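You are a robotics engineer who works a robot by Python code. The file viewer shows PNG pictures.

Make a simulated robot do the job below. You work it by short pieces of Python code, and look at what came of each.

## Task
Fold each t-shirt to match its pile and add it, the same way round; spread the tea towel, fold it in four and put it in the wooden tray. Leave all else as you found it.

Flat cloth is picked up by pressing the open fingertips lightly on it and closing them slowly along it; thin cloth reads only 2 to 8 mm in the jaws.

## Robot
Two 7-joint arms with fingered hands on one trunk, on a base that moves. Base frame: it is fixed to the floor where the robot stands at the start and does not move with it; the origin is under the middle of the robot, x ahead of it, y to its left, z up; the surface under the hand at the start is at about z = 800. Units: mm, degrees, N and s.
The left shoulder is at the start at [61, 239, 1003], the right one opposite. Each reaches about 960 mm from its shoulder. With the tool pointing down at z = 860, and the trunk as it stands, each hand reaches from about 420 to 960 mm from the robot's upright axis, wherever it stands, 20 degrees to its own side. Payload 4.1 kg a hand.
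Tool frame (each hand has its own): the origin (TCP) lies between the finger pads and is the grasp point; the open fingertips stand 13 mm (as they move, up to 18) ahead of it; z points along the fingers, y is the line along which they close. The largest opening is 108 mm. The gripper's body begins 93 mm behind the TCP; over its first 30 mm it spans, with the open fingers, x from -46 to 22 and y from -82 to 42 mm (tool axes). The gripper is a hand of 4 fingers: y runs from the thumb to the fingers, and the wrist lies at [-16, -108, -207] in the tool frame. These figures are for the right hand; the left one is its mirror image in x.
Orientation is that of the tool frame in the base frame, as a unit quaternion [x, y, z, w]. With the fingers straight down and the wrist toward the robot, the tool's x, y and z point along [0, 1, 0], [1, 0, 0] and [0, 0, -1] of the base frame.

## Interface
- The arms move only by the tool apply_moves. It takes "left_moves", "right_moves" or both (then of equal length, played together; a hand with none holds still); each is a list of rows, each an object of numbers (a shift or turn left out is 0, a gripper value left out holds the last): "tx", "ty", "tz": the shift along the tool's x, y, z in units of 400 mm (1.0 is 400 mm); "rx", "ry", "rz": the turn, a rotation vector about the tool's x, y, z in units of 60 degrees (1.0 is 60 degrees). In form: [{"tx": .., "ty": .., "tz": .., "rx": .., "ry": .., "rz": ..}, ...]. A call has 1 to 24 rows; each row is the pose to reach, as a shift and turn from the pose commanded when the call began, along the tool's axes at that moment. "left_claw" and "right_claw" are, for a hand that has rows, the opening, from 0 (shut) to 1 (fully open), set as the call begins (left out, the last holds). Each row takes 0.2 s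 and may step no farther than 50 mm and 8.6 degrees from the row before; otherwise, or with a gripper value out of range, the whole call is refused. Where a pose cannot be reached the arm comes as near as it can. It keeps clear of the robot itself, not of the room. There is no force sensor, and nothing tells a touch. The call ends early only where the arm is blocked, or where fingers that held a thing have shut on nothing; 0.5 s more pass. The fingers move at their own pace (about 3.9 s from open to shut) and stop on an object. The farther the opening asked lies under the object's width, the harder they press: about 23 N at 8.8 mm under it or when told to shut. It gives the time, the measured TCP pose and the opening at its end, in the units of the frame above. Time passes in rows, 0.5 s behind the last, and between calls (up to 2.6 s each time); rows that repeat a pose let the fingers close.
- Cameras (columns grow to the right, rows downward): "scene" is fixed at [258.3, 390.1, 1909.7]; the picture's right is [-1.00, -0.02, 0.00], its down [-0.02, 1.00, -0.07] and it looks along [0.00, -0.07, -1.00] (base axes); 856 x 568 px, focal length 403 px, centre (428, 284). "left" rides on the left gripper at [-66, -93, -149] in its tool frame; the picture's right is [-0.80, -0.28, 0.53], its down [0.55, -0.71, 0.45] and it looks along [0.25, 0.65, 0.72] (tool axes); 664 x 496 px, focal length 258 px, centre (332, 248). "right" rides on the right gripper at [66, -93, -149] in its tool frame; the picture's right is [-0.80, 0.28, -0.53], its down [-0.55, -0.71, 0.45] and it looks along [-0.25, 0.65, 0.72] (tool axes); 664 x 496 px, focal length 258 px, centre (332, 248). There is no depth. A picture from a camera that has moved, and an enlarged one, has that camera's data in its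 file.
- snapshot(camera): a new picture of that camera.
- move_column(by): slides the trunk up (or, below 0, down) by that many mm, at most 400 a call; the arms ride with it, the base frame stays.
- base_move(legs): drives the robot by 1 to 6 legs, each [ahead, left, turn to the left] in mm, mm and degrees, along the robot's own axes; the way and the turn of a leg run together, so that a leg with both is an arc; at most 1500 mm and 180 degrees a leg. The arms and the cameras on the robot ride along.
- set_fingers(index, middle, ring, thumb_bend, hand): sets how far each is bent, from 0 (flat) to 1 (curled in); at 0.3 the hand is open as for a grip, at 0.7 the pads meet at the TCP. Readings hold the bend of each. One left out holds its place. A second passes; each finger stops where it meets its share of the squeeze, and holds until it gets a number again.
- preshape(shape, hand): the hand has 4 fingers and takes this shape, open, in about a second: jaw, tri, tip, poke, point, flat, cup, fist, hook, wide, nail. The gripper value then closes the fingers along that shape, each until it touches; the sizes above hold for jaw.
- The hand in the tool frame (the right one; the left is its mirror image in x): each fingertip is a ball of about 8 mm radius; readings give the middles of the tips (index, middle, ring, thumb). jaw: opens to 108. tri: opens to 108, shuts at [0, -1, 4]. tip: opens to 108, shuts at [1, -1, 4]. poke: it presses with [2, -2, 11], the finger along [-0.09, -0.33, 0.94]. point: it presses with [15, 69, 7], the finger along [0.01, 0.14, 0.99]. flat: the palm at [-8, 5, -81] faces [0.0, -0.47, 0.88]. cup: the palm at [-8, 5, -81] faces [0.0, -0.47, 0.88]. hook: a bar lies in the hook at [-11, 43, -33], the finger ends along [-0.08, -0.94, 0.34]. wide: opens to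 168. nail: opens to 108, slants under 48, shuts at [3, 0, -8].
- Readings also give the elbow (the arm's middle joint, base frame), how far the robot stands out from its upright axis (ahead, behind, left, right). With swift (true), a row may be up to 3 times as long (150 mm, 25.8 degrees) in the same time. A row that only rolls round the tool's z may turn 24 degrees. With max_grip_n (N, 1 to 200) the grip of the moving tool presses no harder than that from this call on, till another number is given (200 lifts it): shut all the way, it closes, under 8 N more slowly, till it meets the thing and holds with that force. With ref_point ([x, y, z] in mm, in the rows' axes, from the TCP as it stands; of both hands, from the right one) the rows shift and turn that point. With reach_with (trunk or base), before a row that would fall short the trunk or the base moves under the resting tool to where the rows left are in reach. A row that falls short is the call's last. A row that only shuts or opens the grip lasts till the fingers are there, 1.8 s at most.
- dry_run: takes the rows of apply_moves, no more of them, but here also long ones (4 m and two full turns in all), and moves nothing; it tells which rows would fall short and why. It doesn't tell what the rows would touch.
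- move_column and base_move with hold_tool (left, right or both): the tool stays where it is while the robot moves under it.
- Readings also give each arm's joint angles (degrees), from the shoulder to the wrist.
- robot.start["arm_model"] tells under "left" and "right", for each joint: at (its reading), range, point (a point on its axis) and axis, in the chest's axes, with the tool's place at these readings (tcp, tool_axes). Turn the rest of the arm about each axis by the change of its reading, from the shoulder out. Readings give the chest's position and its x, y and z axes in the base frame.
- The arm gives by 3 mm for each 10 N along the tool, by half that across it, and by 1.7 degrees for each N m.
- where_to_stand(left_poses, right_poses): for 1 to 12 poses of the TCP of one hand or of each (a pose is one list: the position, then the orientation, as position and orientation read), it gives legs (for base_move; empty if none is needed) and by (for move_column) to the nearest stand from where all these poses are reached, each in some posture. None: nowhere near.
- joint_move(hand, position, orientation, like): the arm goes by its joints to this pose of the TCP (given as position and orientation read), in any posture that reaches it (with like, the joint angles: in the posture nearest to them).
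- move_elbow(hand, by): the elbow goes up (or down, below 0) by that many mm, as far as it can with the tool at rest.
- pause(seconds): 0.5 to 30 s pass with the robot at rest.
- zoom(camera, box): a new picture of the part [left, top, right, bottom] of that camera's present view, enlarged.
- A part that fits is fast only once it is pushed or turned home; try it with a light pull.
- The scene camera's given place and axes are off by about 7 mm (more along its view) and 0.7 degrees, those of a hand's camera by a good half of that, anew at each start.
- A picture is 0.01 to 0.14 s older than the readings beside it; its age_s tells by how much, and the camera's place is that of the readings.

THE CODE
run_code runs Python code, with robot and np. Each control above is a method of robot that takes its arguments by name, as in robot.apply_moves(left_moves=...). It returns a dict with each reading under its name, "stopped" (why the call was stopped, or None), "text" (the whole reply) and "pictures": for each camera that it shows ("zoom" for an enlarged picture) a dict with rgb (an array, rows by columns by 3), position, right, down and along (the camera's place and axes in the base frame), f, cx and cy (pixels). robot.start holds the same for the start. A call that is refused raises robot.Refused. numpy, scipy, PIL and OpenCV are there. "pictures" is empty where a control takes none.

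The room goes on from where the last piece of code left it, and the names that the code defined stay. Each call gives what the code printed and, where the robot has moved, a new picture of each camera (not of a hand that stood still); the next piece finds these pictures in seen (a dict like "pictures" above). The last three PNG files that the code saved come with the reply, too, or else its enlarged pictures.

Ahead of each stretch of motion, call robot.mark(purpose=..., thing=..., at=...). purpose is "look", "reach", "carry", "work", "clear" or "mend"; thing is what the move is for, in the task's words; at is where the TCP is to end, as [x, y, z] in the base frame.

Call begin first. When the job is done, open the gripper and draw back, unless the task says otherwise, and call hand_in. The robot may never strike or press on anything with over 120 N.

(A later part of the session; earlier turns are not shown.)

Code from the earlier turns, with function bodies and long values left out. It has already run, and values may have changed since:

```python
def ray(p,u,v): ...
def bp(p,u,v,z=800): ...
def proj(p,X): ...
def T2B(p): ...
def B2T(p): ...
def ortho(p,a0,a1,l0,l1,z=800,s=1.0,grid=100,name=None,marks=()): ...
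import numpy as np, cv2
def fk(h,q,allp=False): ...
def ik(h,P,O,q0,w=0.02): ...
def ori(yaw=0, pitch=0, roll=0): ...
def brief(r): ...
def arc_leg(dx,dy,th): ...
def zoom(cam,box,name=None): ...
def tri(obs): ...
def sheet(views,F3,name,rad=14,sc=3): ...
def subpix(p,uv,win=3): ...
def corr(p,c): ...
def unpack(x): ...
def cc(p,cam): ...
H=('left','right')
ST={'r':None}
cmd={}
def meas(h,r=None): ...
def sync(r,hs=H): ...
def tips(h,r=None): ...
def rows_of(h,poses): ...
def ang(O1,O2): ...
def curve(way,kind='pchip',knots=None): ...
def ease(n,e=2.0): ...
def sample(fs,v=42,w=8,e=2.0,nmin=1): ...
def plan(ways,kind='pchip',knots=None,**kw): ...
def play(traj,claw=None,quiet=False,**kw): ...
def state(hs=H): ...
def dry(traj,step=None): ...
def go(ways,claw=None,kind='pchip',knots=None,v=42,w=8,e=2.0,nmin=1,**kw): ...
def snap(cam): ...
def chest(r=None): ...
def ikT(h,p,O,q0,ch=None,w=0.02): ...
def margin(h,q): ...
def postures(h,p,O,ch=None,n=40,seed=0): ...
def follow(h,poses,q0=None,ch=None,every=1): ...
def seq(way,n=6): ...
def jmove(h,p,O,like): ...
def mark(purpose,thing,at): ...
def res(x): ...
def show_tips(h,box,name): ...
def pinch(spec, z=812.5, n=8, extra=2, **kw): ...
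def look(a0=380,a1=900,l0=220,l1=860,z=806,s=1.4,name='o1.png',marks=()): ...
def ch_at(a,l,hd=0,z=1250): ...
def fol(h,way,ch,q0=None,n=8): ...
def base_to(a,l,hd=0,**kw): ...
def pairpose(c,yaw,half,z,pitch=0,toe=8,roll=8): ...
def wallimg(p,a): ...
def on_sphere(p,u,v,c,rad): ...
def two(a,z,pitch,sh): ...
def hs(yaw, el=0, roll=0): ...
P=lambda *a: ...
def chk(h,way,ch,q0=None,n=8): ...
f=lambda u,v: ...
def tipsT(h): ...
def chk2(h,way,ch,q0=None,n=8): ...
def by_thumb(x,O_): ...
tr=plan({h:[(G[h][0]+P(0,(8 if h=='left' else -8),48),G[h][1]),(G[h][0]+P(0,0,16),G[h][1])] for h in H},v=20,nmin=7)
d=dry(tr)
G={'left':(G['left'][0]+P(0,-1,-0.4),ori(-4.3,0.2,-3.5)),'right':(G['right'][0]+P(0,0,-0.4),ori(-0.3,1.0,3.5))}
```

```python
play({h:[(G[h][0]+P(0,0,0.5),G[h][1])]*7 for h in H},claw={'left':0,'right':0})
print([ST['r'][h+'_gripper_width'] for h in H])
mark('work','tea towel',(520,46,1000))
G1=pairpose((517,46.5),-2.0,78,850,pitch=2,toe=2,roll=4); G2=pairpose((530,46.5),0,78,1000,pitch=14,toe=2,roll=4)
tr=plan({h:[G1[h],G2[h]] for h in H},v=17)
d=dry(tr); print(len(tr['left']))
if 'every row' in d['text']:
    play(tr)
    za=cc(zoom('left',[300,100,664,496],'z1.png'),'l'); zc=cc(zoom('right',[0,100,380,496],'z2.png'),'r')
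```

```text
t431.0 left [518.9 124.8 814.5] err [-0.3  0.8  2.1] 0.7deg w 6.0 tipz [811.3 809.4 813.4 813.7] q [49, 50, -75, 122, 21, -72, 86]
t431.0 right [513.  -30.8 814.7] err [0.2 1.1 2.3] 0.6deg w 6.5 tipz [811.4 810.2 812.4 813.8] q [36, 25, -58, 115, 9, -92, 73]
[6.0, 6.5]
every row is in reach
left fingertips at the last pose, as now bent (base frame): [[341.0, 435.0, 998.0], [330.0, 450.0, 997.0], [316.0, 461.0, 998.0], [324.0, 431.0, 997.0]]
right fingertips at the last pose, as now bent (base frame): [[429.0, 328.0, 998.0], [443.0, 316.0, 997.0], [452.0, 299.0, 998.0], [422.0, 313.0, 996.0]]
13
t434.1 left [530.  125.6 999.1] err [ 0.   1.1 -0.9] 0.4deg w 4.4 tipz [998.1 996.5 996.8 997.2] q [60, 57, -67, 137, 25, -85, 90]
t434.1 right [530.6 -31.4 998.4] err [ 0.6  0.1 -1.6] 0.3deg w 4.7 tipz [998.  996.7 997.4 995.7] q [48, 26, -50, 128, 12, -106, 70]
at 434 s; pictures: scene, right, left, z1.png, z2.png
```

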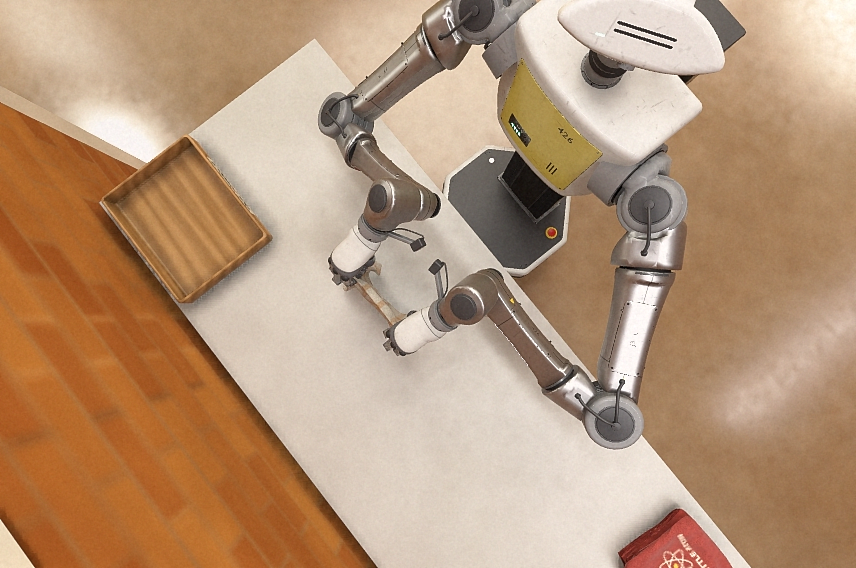

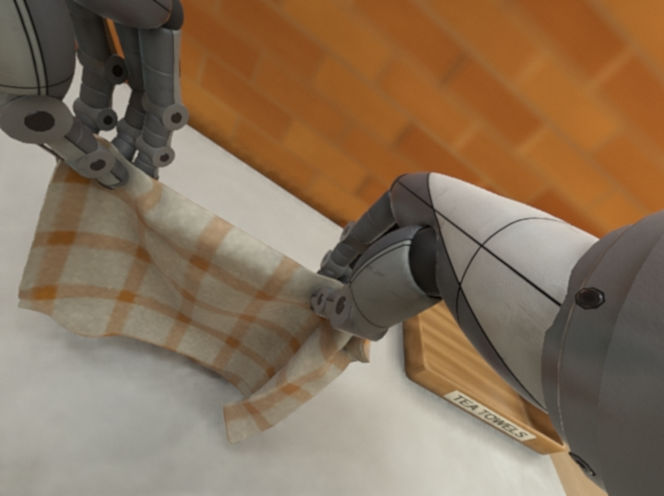

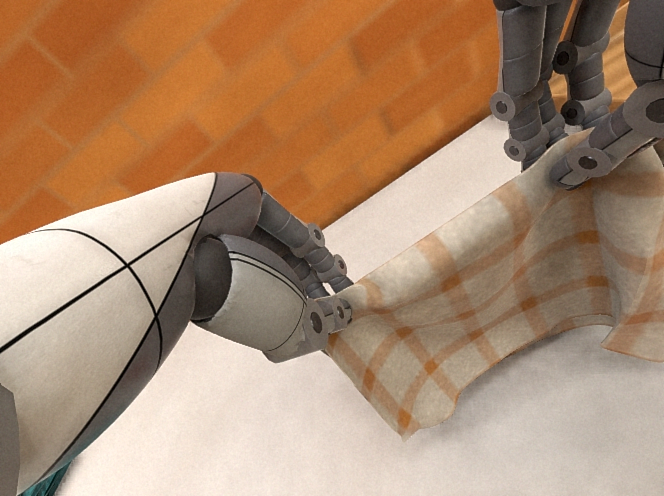

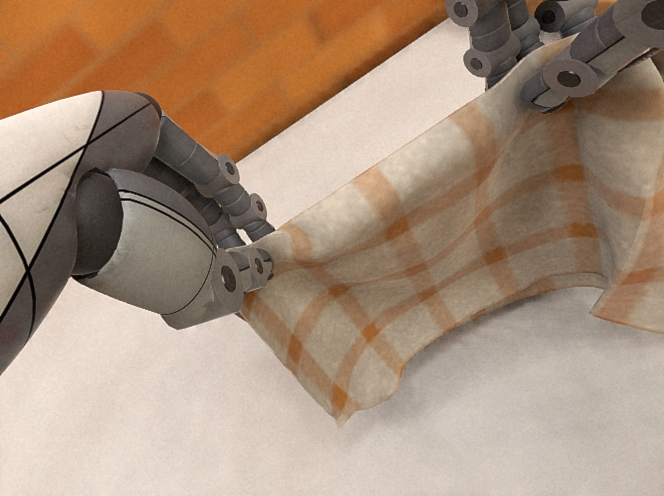

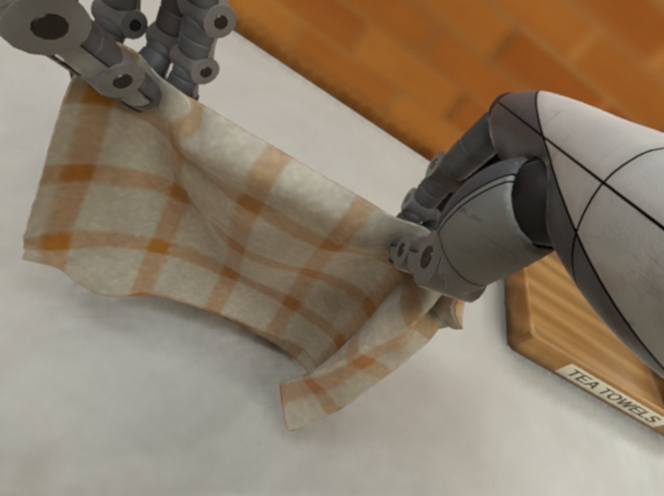

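```python
zs=cc(zoom('scene',[320,235,430,345],'z3.png'),'s')
za2=cc(zoom('left',[524,100,664,400],'z1.png'),'l'); zc2=cc(zoom('right',[190,280,400,460],'z2.png'),'r')
pr=cc(seen['right'],'r'); pl=cc(seen['left'],'l')
```

```text
at 435 s; pictures: z3.png, z1.png, z2.png
```

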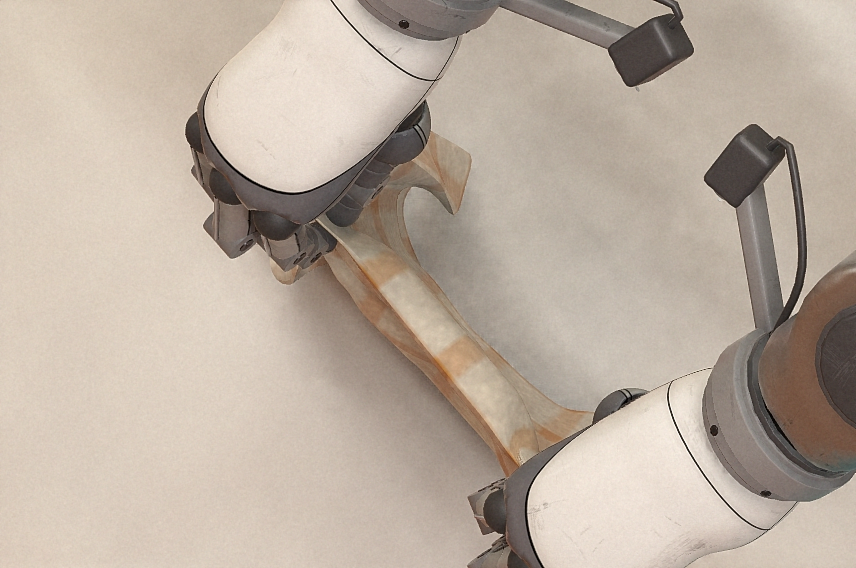

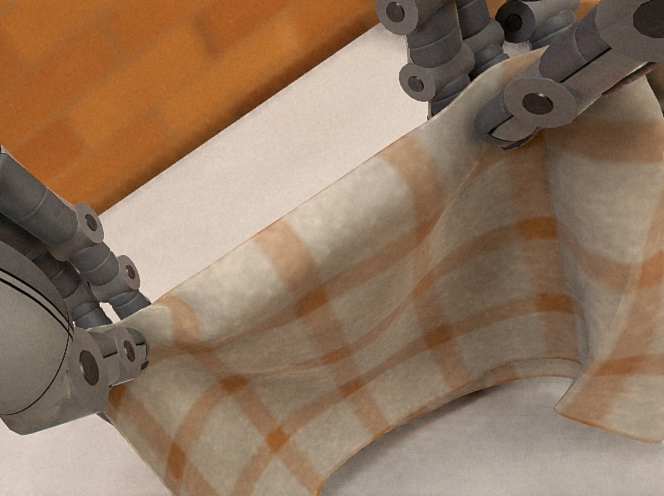

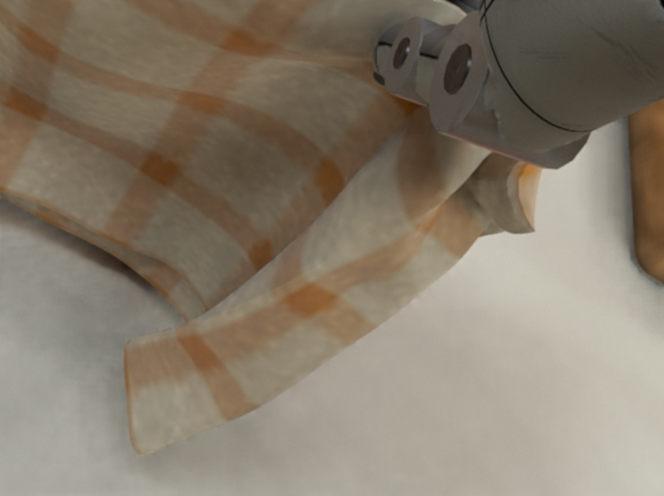

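```python
print('near fold corner',tri([(zc2,140,453),(zs,470,153),(za2,660,441)]))
print('near crest',tri([(zc2,127,345),(zs,455,212),(za2,557,410)]))
print('near hook',tri([(zc2,195,318),(zs,403,195),(za2,578,378)]))
print('far corner?',tri([(zc2,533,230),(zs,283,283)]),tri([(zc2,533,230),(zs,272,270)]))
print('near-left corner',tri([(pr,19,305),(pl,404,438)]))
print('near-left knee',tri([(pr,75,335),(pl,452,410)]))
z_=zoom('right',[320,300,400,380],'z1.png'); z_=zoom('scene',[335,250,390,300],'z2.png')
```

```text
near fold corner (array([469.4, -38.8, 837.2]), array([0.5, 0.6, 0.8]))
near crest (array([493.6, -18.8, 841.6]), array([0.3, 0.3, 0.6]))
near hook (array([508.7, -40.3, 835.2]), array([4.6, 2.9, 4.3]))
far corner? (array([541.2, -55.2, 973.9]), array([42.2, 42.2])) (array([544.5, -62.1, 966.8]), array([39.3, 39.3]))
near-left corner (array([484.3, 149. , 876.1]), array([1., 1.]))
near-left knee (array([481.7, 103.2, 886.2]), array([3.3, 3.3]))
at 435 s; pictures: z1.png, z2.png
```

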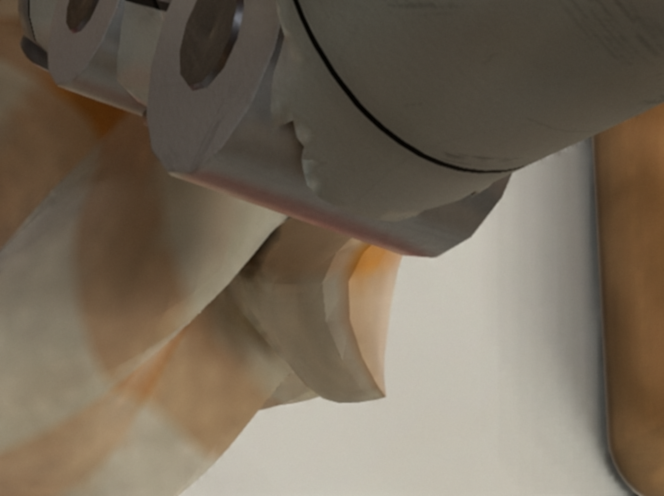

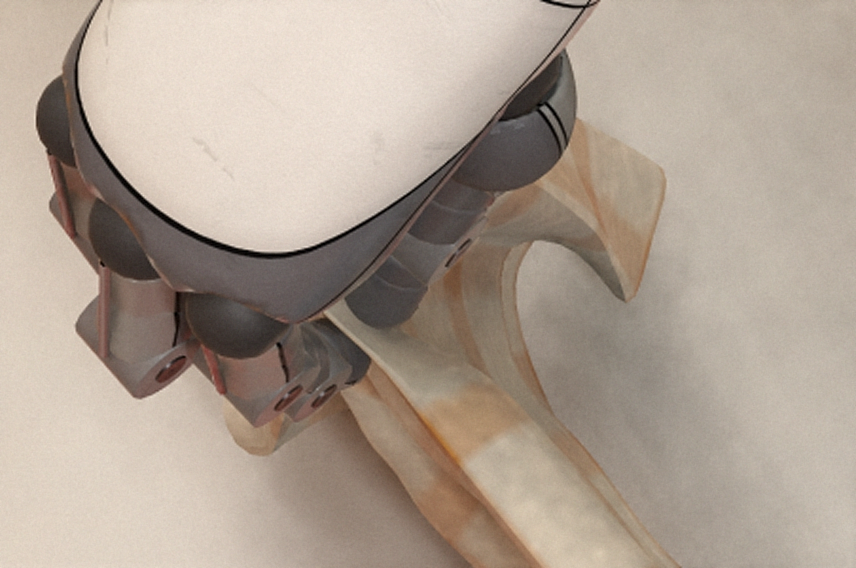

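```python
c0=chest()[0]
def PP(a,l,z,pitch,toe=2,roll=4): return pairpose((a,l),0,78,z,pitch=pitch,toe=toe,roll=roll)
WP=[PP(760,-470,1055,18),PP(868,-515,1040,20),PP(868,-515,962,18),PP(880,-428,958,18),PP(810,-428,890,16),PP(738,-428,834,12)]
for (ba,bl,dz) in [(-5,-470,60),(-5,-470,0),(-40,-470,0)]:
    ch=(P(ba+5,bl,c0[2]+dz),np.eye(3)); dsh=ch[0]-c0
    print('==',ba,bl,dz)
    for h in H: chk2(h,[(cmd[h][0]+dsh,cmd[h][1])]+[w[h] for w in WP],ch)
```

```text
== -5 -470 60
    left [ 760. -392. 1055.] [67, 43, -69, 103, 25, -69, 82] e0 m11 j4 [ 422.  -65. 1183.]
    left [ 868. -437. 1040.] [73, 29, -71, 72, 26, -54, 76] e0 m45 j2 [ 456. -161. 1182.]
    left [ 868. -437.  962.] [69, 25, -73, 66, 23, -49, 77] e0 m48 j2 [ 448. -176. 1144.]
    left [ 880. -350.  958.] [66, 33, -73, 68, 25, -43, 74] e0 m49 j2 [ 436. -121. 1148.]
    left [ 810. -350.  890.] [57, 36, -73, 79, 15, -48, 81] e0 m57 j2 [ 403.  -86. 1103.]
    left [ 738. -350.  834.] [50, 38, -74, 89, 11, -53, 85] e0 m55 j4 [ 373.  -61. 1072.]
    right [ 760. -548. 1055.] [54, 30, -46, 100, 16, -78, 61] e0 m13 j6 [ 403. -828. 1077.]
    right [ 868. -593. 1040.] [59, 28, -45, 76, 20, -59, 53] e0 m39 j2 [ 424. -810. 1106.]
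    right [ 868. -593.  962.] [55, 26, -47, 70, 17, -53, 54] e0 m49 j2 [ 412. -798. 1076.]
    right [ 880. -506.  958.] [61, 15, -50, 58, 14, -52, 58] e0 m38 j2 [ 429. -723. 1086.]
    right [ 810. -506.  890.] [50, 17, -51, 72, 6, -57, 63] e0 m39 j2 [ 389. -755. 1026.]
    right [ 738. -506.  834.] [41, 19, -53, 82, 3, -62, 65] e0 m41 j2 [ 348. -776.  985.]
== -5 -470 0
    left [ 760. -392. 1055.] [72, 45, -66, 104, 31, -72, 79] e0 m11 j4 [ 428.  -64. 1158.]
    left [ 868. -437. 1040.] [77, 31, -69, 75, 31, -58, 73] e0 m43 j2 [ 461. -158. 1155.]
    left [ 868. -437.  962.] [72, 28, -71, 70, 28, -54, 74] e0 m51 j2 [ 455. -167. 1116.]
    left [ 880. -350.  958.] [70, 36, -70, 72, 31, -48, 70] e0 m52 j2 [ 441. -111. 1119.]
    left [ 810. -350.  890.] [61, 40, -71, 86, 21, -53, 78] e0 m58 j4 [ 411.  -73. 1074.]
    left [ 738. -350.  834.] [54, 42, -72, 96, 17, -58, 82] e0 m48 j4 [ 382.  -48. 1043.]
    right [ 760. -548. 1055.] [58, 30, -42, 102, 21, -84, 59] e0 m12 j6 [ 420. -822. 1047.]
    right [ 868. -593. 1040.] [63, 29, -42, 78, 24, -65, 50] e0 m34 j6 [ 435. -808. 1073.]
    right [ 868. -593.  962.] [58, 27, -44, 74, 21, -59, 51] e0 m50 j2 [ 423. -802. 1039.]
    right [ 880. -506.  958.] [64, 17, -47, 63, 17, -58, 55] e0 m40 j2 [ 440. -729. 1050.]
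    right [ 810. -506.  890.] [53, 19, -49, 78, 10, -64, 60] e0 m41 j2 [ 403. -763.  987.]
    right [ 738. -506.  834.] [44, 20, -51, 89, 7, -69, 63] e0 m42 j2 [ 364. -784.  943.]
== -40 -470 0
    left [ 760. -392. 1055.] [74, 42, -66, 96, 33, -68, 76] e0 m12 j6 [ 401.  -81. 1160.]
    left [ 868. -437. 1040.] [80, 27, -70, 63, 35, -53, 68] e0 m49 j2 [ 432. -189. 1161.]
    left [ 868. -437.  962.] [75, 23, -72, 58, 32, -48, 70] e0 m46 j2 [ 427. -200. 1122.]
    left [ 880. -350.  958.] [73, 31, -71, 60, 35, -43, 64] e0 m47 j2 [ 417. -146. 1124.]
    left [ 810. -350.  890.] [63, 36, -71, 77, 24, -49, 74] e0 m55 j2 [ 388.  -98. 1078.]
    left [ 738. -350.  834.] [56, 39, -71, 88, 19, -55, 79] e0 m56 j4 [ 360.  -67. 1046.]
    right [ 760. -548. 1055.] [61, 29, -42, 94, 22, -79, 57] e0 m13 j6 [ 394. -810. 1059.]
    right [ 868. -593. 1040.] [67, 27, -43, 67, 26, -59, 48] e0 m39 j2 [ 412. -784. 1091.]
    right [ 868. -593.  962.] [63, 24, -45, 63, 24, -53, 48] e0 m47 j2 [ 403. -776. 1059.]
    right [ 880. -506.  958.] [69, 14, -48, 50, 21, -51, 52] e0 m37 j2 [ 415. -697. 1075.]
    right [ 810. -506.  890.] [56, 17, -49, 68, 13, -58, 59] e0 m37 j2 [ 381. -742. 1005.]
    right [ 738. -506.  834.] [47, 19, -50, 81, 9, -65, 61] e0 m40 j2 [ 345. -769.  958.]
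at 435 s; pictures: none, as the robot has not moved
```

```python
mark('carry','tea towel',(868,-515,1000))
r=robot.move_column(by=55); sync(r); print(r['stopped'])
r=base_to(-42,-470,0); print(r['stopped'])
W1=[PP(720,-478,1058,17),PP(850,-512,1045,18),PP(866,-516,1000,18)]
tr=plan({h:[w[h] for w in W1] for h in H},v=26)
d=dry(tr); print(len(tr['left']))
if r['stopped'] is None and 'every row' in d['text']:
    play(tr)
    za=cc(zoom('left',[300,100,664,496],'z1.png'),'l'); zc=cc(zoom('right',[0,100,380,496],'z2.png'),'r'); zs=cc(zoom('scene',[80,110,290,320],'z3.png'),'s')
```

```text
None
t 439.9 stopped None base [264.1, -386.1, 39.7] T [ -44.2 -465.7] chest z 1242.7
  left [ 550.5 -340.  1053.6] w 4.4 q [60.2, 57.1, -67.0, 136.8, 25.2, -85.3, 90.1] elb [ 323.   27. 1182.]
  right [ 550.1 -496.9 1053.2] w 4.4 q [48.7, 26.3, -50.2, 128.2, 12.1, -105.8, 70.8] elb [ 341. -807. 1035.]
None
every row is in reach
left fingertips at the last pose, as now bent (base frame): [[960.0, 216.0, 1000.0], [950.0, 233.0, 1000.0], [933.0, 242.0, 999.0], [944.0, 213.0, 998.0]]
right fingertips at the last pose, as now bent (base frame): [[1049.0, 109.0, 1000.0], [1060.0, 96.0, 998.0], [1068.0, 80.0, 999.0], [1041.0, 96.0, 998.0]]
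18
t444.0 left [ 867.1 -438.8 1000.4] err [ 1.1 -0.8  0.4] 0.4deg w 4.2 tipz [1000.   998.6  998.5  998.2] q [74, 22, -72, 57, 30, -47, 70]
t444.0 right [ 866.  -594.9 1000. ] err [-0.  -0.9  0. ] 0.4deg w 4.2 tipz [998.8 997.6 998.3 996.9] q [62, 24, -45, 63, 23, -52, 48]
at 444 s; pictures: scene, right, left, z1.png, z2.png, z3.png
```

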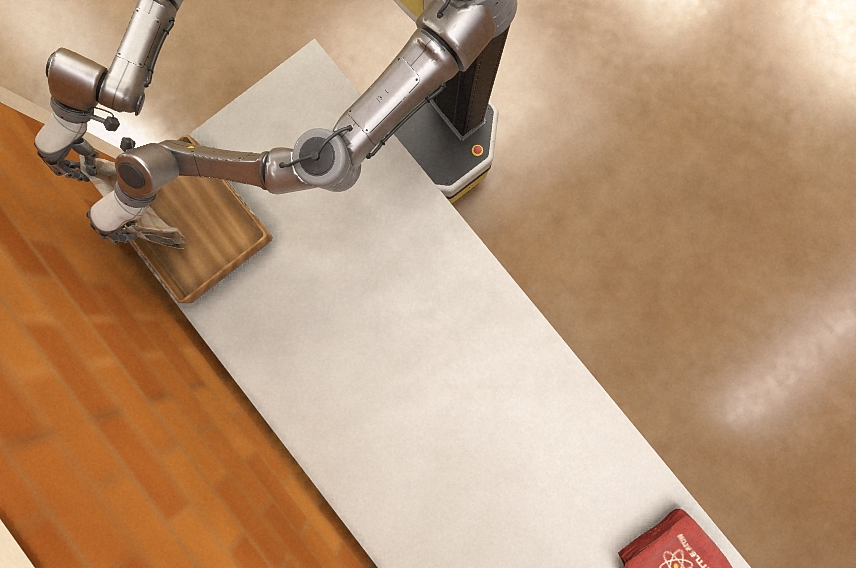

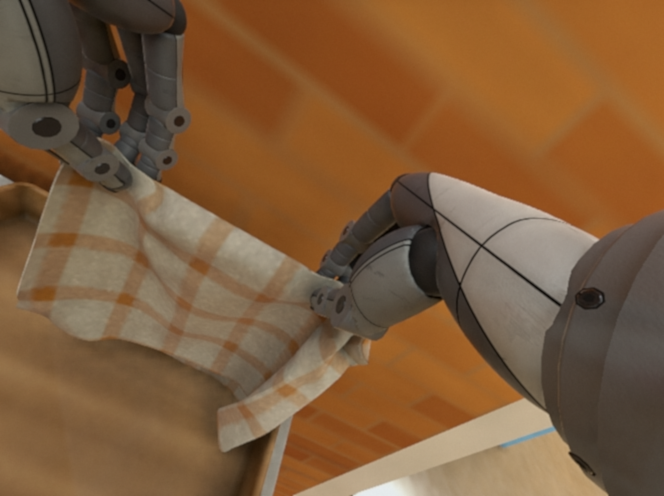

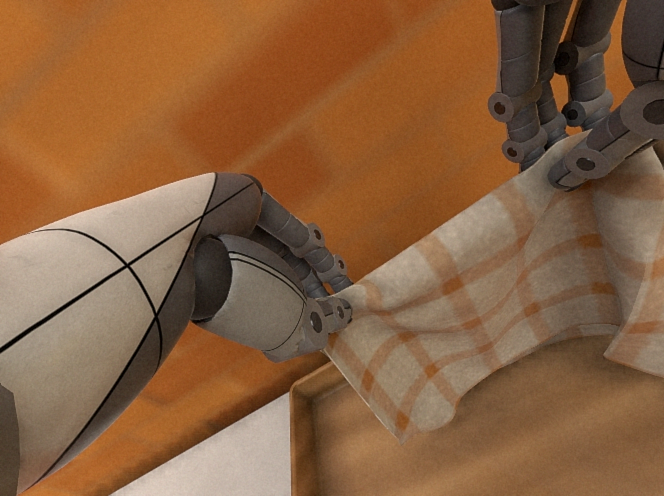

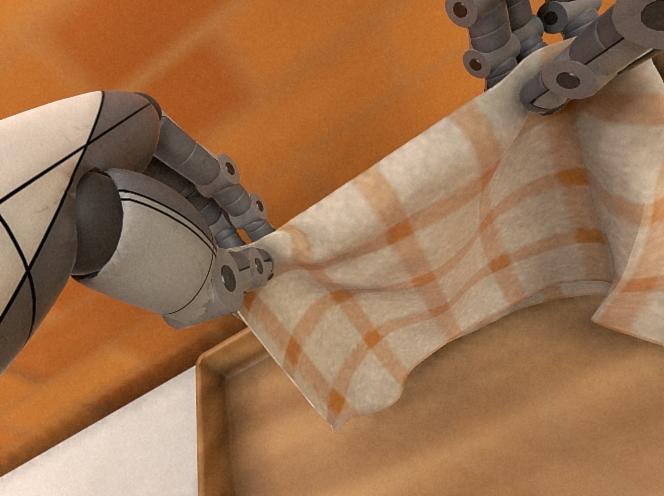

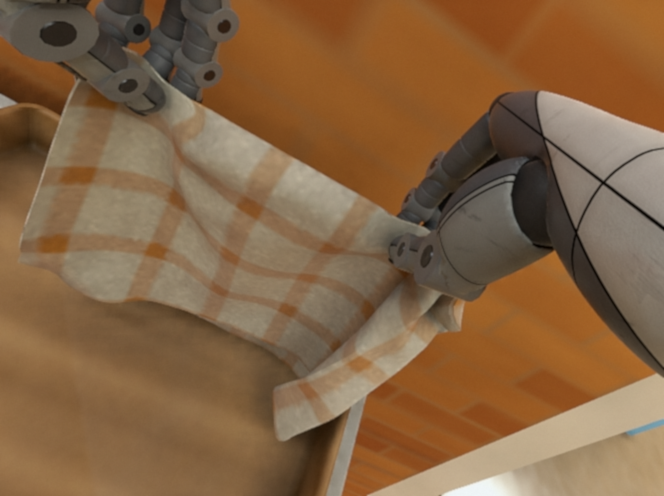

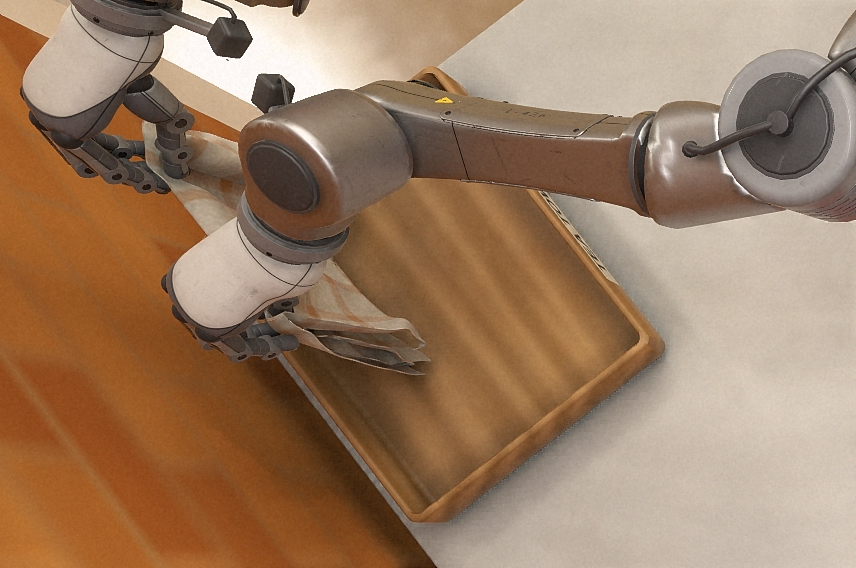

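```python
pr=cc(seen['right'],'r'); pl=cc(seen['left'],'l')
print('near crest',tri([(pr,218,409),(pl,604,356)]))
print('near fold corner (z guess)',[B2T(bp(pr,222,452,z)).round() for z in (835,845,855)])
print('near-left corner',tri([(pr,16,305),(pl,403,443),(zs,420,348)]))
print('left corners',[B2T(bp(zs,u,v,z)).round() for u,v,z in [(430,360,850),(426,374,850),(425,345,870)]])
print('hook',tri([(pr,240,398),(pl,615,335)]))
print('tray far-left rim',B2T(bp(pl,291,386,857)).round(),B2T(bp(zs,413,520,857)).round(),tri([(pl,291,386),(zs,413,520)]))
print('tray right rim',[B2T(bp(pr,u,v,857)).round() for u,v in [(278,430),(262,490)]])
z_=zoom('scene',[140,205,200,260],'z3.png')
```

```text
near crest (array([ 837.5, -581.8,  838. ]), array([0.1, 0.1]))
near fold corner (z guess) [array([ 811., -602.,  835.]), array([ 808., -600.,  845.]), array([ 805., -598.,  855.])]
near-left corner (array([ 833. , -409.6,  866.6]), array([2.7, 2.5, 4. ]))
left corners [array([ 843., -403.,  850.]), array([ 854., -394.,  850.]), array([ 831., -408.,  870.])]
hook (array([ 839.8, -591.3,  863.2]), array([2.6, 2.6]))
tray far-left rim [ 941. -290.  857.] [ 944. -284.  857.] (array([ 945.5, -285.9,  852.2]), array([0.3, 0.3]))
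tray right rim [array([ 835., -639.,  857.]), array([ 793., -640.,  857.])]
at 447 s; pictures: z3.png
```

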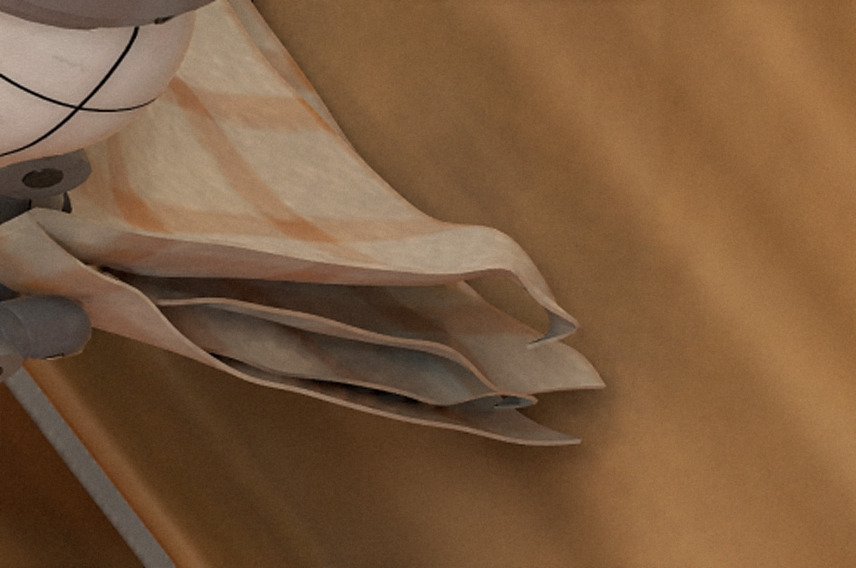

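```python
mark('carry','tea towel',(738,-430,834))
W2=[PP(866,-511,974,18),PP(869,-484,962,18),PP(880,-428,959,18)]
tr=plan({h:[w[h] for w in W2] for h in H},v=14)
d=dry(tr); print(len(tr['left']))
if 'every row' in d['text']:
    play(tr)
    za=cc(zoom('left',[300,100,664,496],'z1.png'),'l'); zc=cc(zoom('right',[0,100,420,496],'z2.png'),'r'); zs=cc(zoom('scene',[80,130,260,320],'z3.png'),'s')
```

```text
every row is in reach
left fingertips at the last pose, as now bent (base frame): [[914.0, 292.0, 959.0], [904.0, 309.0, 959.0], [888.0, 319.0, 958.0], [898.0, 290.0, 957.0]]
right fingertips at the last pose, as now bent (base frame): [[1008.0, 183.0, 958.0], [1013.0, 171.0, 957.0], [1021.0, 155.0, 958.0], [995.0, 173.0, 957.0]]
11
t450.4 left [ 880.5 -350.1  959.5] err [ 0.5 -0.1  0.5] 0.3deg w 4.2 tipz [960.1 957.7 957.6 957.3] q [70, 28, -72, 56, 31, -39, 67]
t450.4 right [ 880.9 -505.9  958.7] err [ 0.9  0.1 -0.3] 0.3deg w 1.3 tipz [957.  955.9 957.6 955.6] q [66, 12, -49, 44, 18, -44, 54]
at 451 s; pictures: scene, right, left, z1.png, z2.png, z3.png
```

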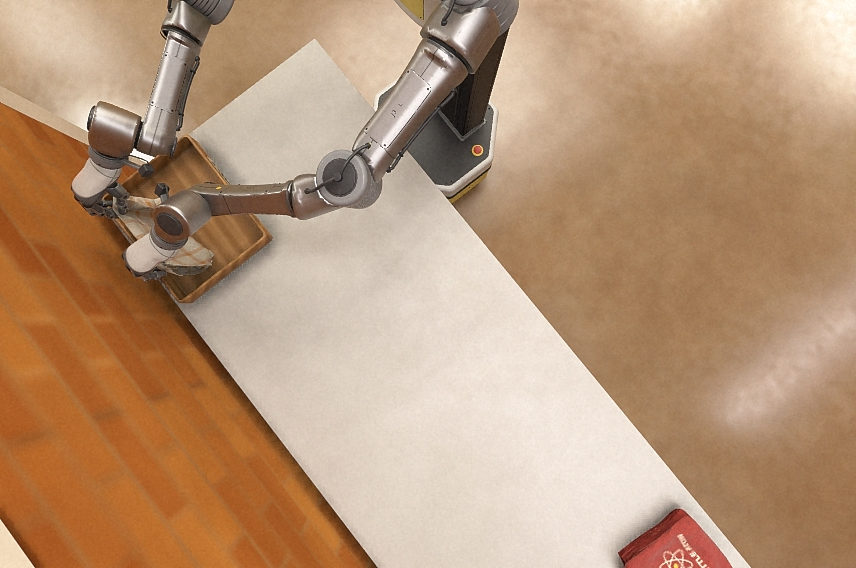

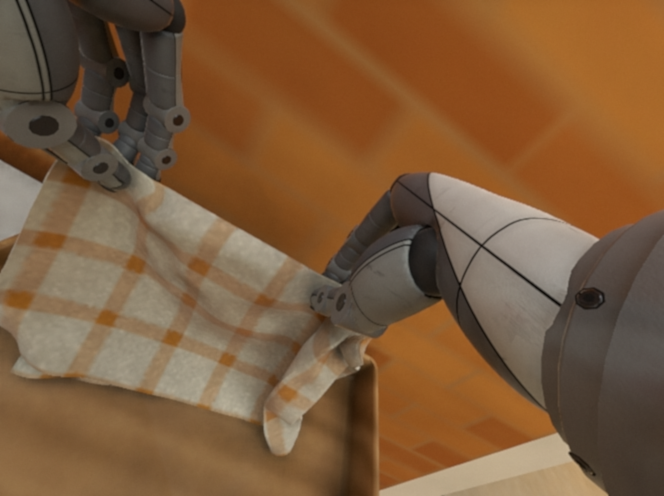

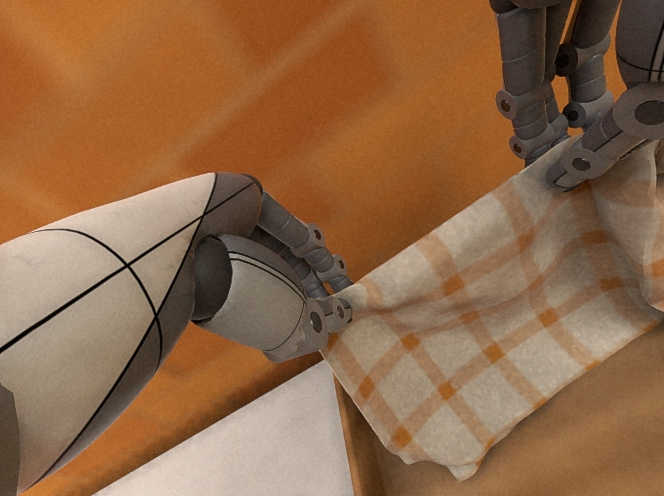

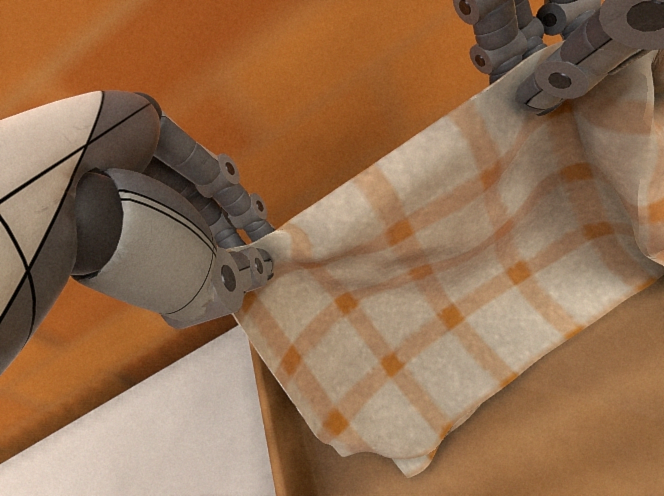

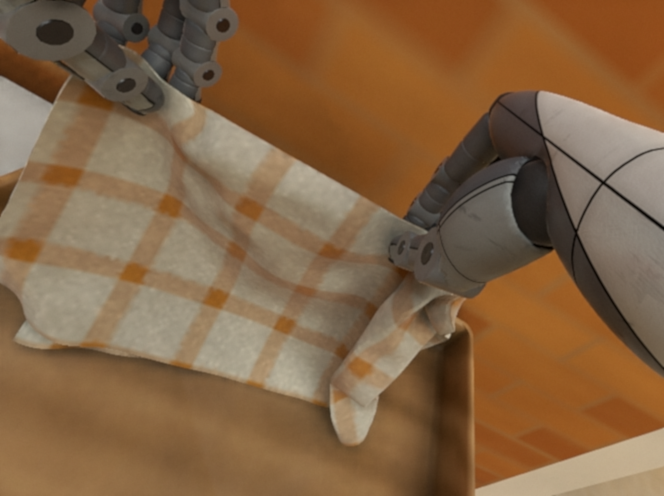

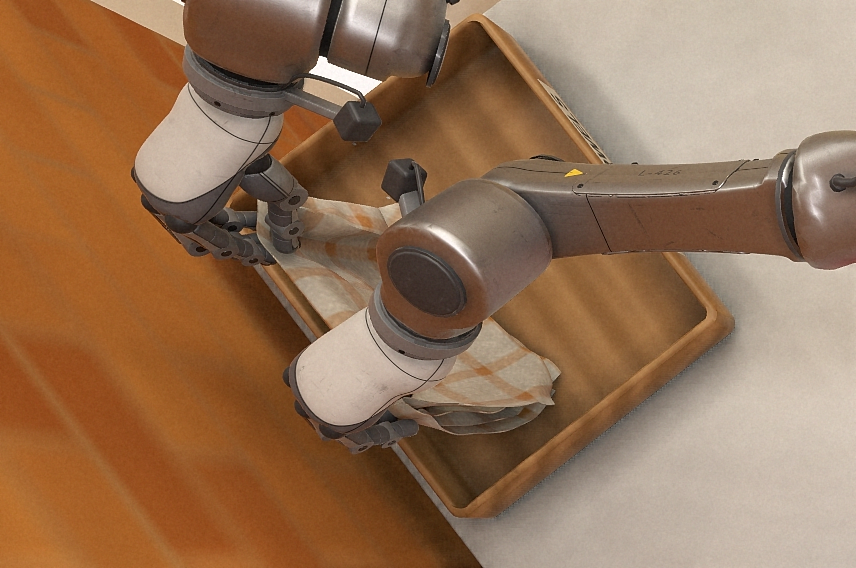

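```python
pr=cc(seen['right'],'r'); pl=cc(seen['left'],'l')
for nm,(u,v) in dict(foot=(281,455),edgeR=(262,425),edgeM=(150,393),cornerL=(13,372)).items(): print(nm,B2T(bp(pr,u,v,811)).round())
print('cornerL',tri([(pr,13,372),(pl,462,481),(zs,561,374)]))
z_=zoom('right',[230,290,400,470],'z1.png'); z_=zoom('scene',[95,175,175,240],'z2.png'); z_=zoom('left',[560,120,664,340],'z3.png')
```

```text
foot [ 835. -561.  811.]
edgeR [ 850. -535.  811.]
edgeM [ 836. -435.  811.]
cornerL [ 814. -353.  811.]
cornerL (array([ 816.1, -350.2,  805.3]), array([0.5, 0.4, 0.8]))
at 451 s; pictures: z1.png, z2.png, z3.png
```

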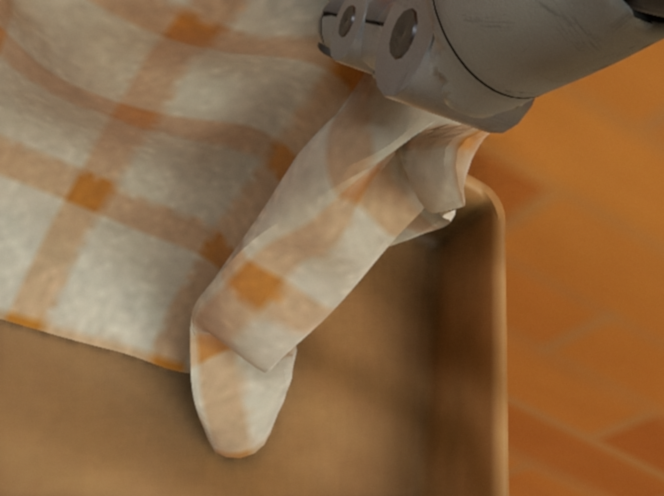

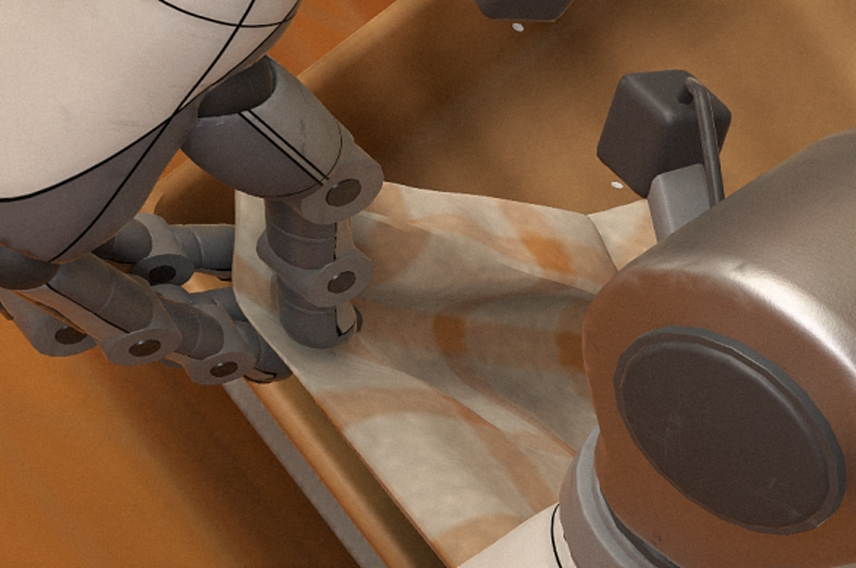

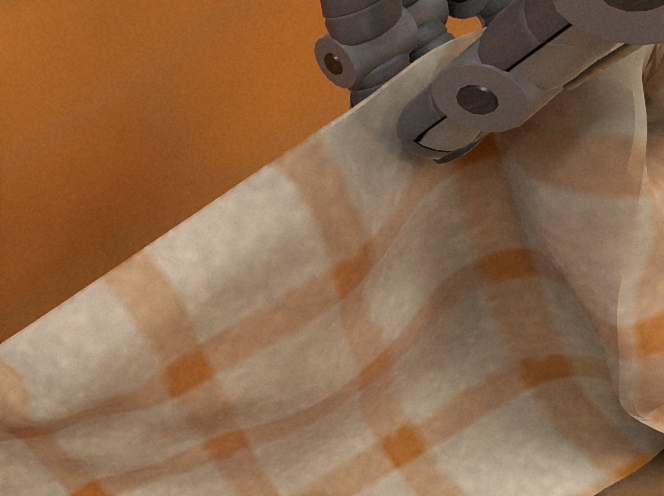

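```python
print('far foot',[B2T(bp(pr,230+445/3.906,290+215/3.906*0.0+ (215-0)/3.906*1.0+26,z)).round() for z in (806,)])
c0=chest()[0]; print(c0)
WP=[PP(860,-440,1005,16),PP(748,-490,1003,8),PP(752,-478,968,6),PP(810,-440,895,0),PP(876,-432,826,-8)]
for (ba,dz) in [(26,0),(26,-60),(5,-90),(40,-30)]:
    ch=(P(ba+5,c0[1],c0[2]+dz),np.eye(3))
    print('==',ba,dz)
    for h in H: chk2(h,[(cmd[h][0]+ch[0]-c0,cmd[h][1])]+[w[h] for w in WP[1:]],ch)
print(ST['r']['stands out'])
```

```text
far foot [array([ 950., -619.,  806.])]
[ -37.22649692 -463.2026424  1243.2       ]
== 26 0
    left [ 748. -412. 1003.] [66, 40, -70, 104, 32, -74, 82] e0 m40 j4 [ 457.  -75. 1164.]
    left [ 752. -400.  968.] [64, 40, -71, 102, 32, -71, 81] e0 m40 j4 [ 451.  -71. 1150.]
    left [ 810. -362.  895.] [64, 36, -73, 82, 40, -58, 70] e0 m45 j6 [ 456.  -94. 1134.]
    left [ 876. -354.  826.] [69, 17, -74, 37, 63, -48, 41] e0 m35 j4 [ 480. -224. 1128.]
    right [ 748. -568. 1003.] [48, 31, -42, 105, 23, -85, 58] e0 m30 j6 [ 412. -838. 1049.]
    right [ 752. -556.  968.] [48, 29, -44, 101, 22, -82, 58] e0 m31 j6 [ 410. -825. 1038.]
    right [ 810. -518.  895.] [53, 20, -48, 76, 26, -71, 54] e0 m34 j2 [ 436. -758. 1048.]
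    right [ 876. -510.  826.] [73, 4, -74, 20, 67, -46, 36] e2 m18 j4 [ 473. -618. 1133.]
== 26 -60
    left [ 748. -412. 1003.] [72, 42, -68, 107, 38, -78, 81] e0 m37 j4 [ 465.  -73. 1143.]
    left [ 752. -400.  968.] [69, 42, -69, 105, 38, -75, 80] e0 m38 j4 [ 459.  -68. 1127.]
    left [ 810. -362.  895.] [68, 39, -70, 86, 45, -63, 69] e0 m41 j6 [ 462.  -85. 1107.]
    left [ 876. -354.  826.] [72, 23, -72, 49, 61, -54, 46] e0 m46 j2 [ 486. -188. 1095.]
    right [ 748. -568. 1003.] [53, 32, -40, 107, 28, -90, 57] e0 m25 j6 [ 432. -835. 1020.]
    right [ 752. -556.  968.] [52, 30, -42, 103, 27, -88, 58] e0 m25 j6 [ 429. -825. 1007.]
    right [ 810. -518.  895.] [57, 21, -46, 80, 29, -78, 54] e0 m28 j6 [ 450. -763. 1012.]
    right [ 876. -510.  826.] [69, 9, -49, 37, 42, -61, 39] e0 m32 j2 [ 477. -658. 1065.]
== 5 -90
    left [ 748. -412. 1003.] [75, 42, -67, 103, 43, -77, 78] e0 m38 j6 [ 450.  -81. 1135.]
    left [ 752. -400.  968.] [73, 42, -68, 101, 42, -74, 77] e0 m39 j6 [ 446.  -76. 1119.]
    left [ 810. -362.  895.] [71, 38, -70, 82, 49, -64, 65] e0 m42 j6 [ 450.  -96. 1096.]
    left [ 876. -354.  826.] [76, 19, -71, 39, 66, -55, 38] e0 m37 j4 [ 473. -220. 1086.]
    right [ 748. -568. 1003.] [58, 32, -38, 103, 31, -90, 56] e0 m25 j6 [ 427. -827. 1014.]
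    right [ 752. -556.  968.] [56, 30, -40, 99, 29, -88, 56] e0 m25 j6 [ 424. -817. 1001.]
    right [ 810. -518.  895.] [61, 21, -45, 76, 32, -78, 52] e0 m28 j6 [ 443. -753. 1007.]
    right [ 876. -510.  826.] [79, 6, -63, 21, 63, -54, 33] e1 m19 j4 [ 465. -616. 1088.]
== 40 -30
    left [ 748. -412. 1003.] [69, 42, -69, 109, 35, -78, 83] e0 m35 j4 [ 472.  -68. 1151.]
    left [ 752. -400.  968.] [66, 42, -70, 106, 34, -75, 82] e0 m36 j4 [ 466.  -63. 1136.]
    left [ 810. -362.  895.] [65, 38, -71, 88, 41, -62, 71] e0 m40 j6 [ 469.  -79. 1118.]
    left [ 876. -354.  826.] [69, 24, -73, 52, 58, -53, 49] e0 m47 j2 [ 494. -177. 1108.]
    right [ 748. -568. 1003.] [50, 32, -41, 109, 25, -89, 58] e0 m26 j6 [ 431. -841. 1029.]
    right [ 752. -556.  968.] [49, 30, -43, 105, 24, -87, 59] e0 m26 j6 [ 428. -830. 1017.]
    right [ 810. -518.  895.] [54, 21, -47, 82, 26, -76, 55] e0 m29 j6 [ 451. -768. 1023.]
    right [ 876. -510.  826.] [65, 10, -50, 41, 39, -60, 41] e0 m33 j2 [ 482. -670. 1071.]
[970.0, 290.0, 380.0, 310.0]
at 451 s; pictures: none, as the robot has not moved
```

```python
mark('mend','tea towel',(748,-492,1003))
W3=[PP(868,-434,1005,16),PP(748,-492,1042,8)]
tr=plan({h:[w[h] for w in W3] for h in H},v=24)
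d=dry(tr); print(len(tr['left']))
if 'every row' in d['text']:
    play(tr)
    r=base_to(34,-466,0,hold_tool='both'); print(r['stopped'])
    r=robot.move_column(by=-40); sync(r); state()
    za=cc(zoom('left',[300,100,664,496],'z1.png'),'l'); zc=cc(zoom('right',[0,100,420,496],'z2.png'),'r'); zs=cc(zoom('scene',[90,110,270,310],'z3.png'),'s')
```

```text
every row is in reach
left fingertips at the last pose, as now bent (base frame): [[854.0, 159.0, 1041.0], [843.0, 175.0, 1039.0], [827.0, 185.0, 1040.0], [837.0, 156.0, 1041.0]]
right fingertips at the last pose, as now bent (base frame): [[947.0, 49.0, 1039.0], [953.0, 37.0, 1038.0], [960.0, 21.0, 1040.0], [935.0, 39.0, 1041.0]]
12
t453.5 left [ 747.9 -414.1 1043. ] err [-0.1 -0.1  1. ] 0.5deg w 4.2 tipz [1041.8 1039.3 1040.3 1041.5] q [75, 38, -70, 92, 40, -69, 76]
t453.5 right [ 748.1 -571.1 1041.8] err [ 0.1 -1.1 -0.2] 0.2deg w 1.3 tipz [1038.1 1037.7 1040.4 1039.6] q [57, 29, -41, 91, 28, -80, 53]
t 457.7 stopped stopped in leg 1: the robot was blocked (the scanner: something stands in the base's way); the commanded pose is now the measured one base [298.5, -356.7, 39.6] T [   1.  -465.1] chest z 1242.3
  left [ 747.4 -414.6 1042.6] w 3.9 q [72.4, 40.5, -69.8, 101.7, 37.3, -74.0, 80.4] elb [ 441.  -83. 1199.]
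  right [ 747.5 -570.6 1041.5] w 1.3 q [53.8, 31.4, -40.8, 101.6, 27.0, -85.6, 56.4] elb [ 404. -832. 1079.]
stopped in leg 1: the robot was blocked (the scanner: something stands in the base's way); the commanded pose is now the measured one
t458.8 left [ 747.2 -415.  1003.2] err [0. 0. 0.] 0.0deg w 3.9 tipz [1002.   999.5 1000.6 1001.7] q [73, 40, -70, 102, 38, -74, 80]
t458.8 right [ 747.2 -570.6 1001.9] err [0. 0. 0.] 0.0deg w 1.3 tipz [ 998.2  997.8 1000.5  999.7] q [54, 32, -41, 102, 27, -86, 56]
at 459 s; pictures: scene, right, left, z1.png, z2.png, z3.png
```

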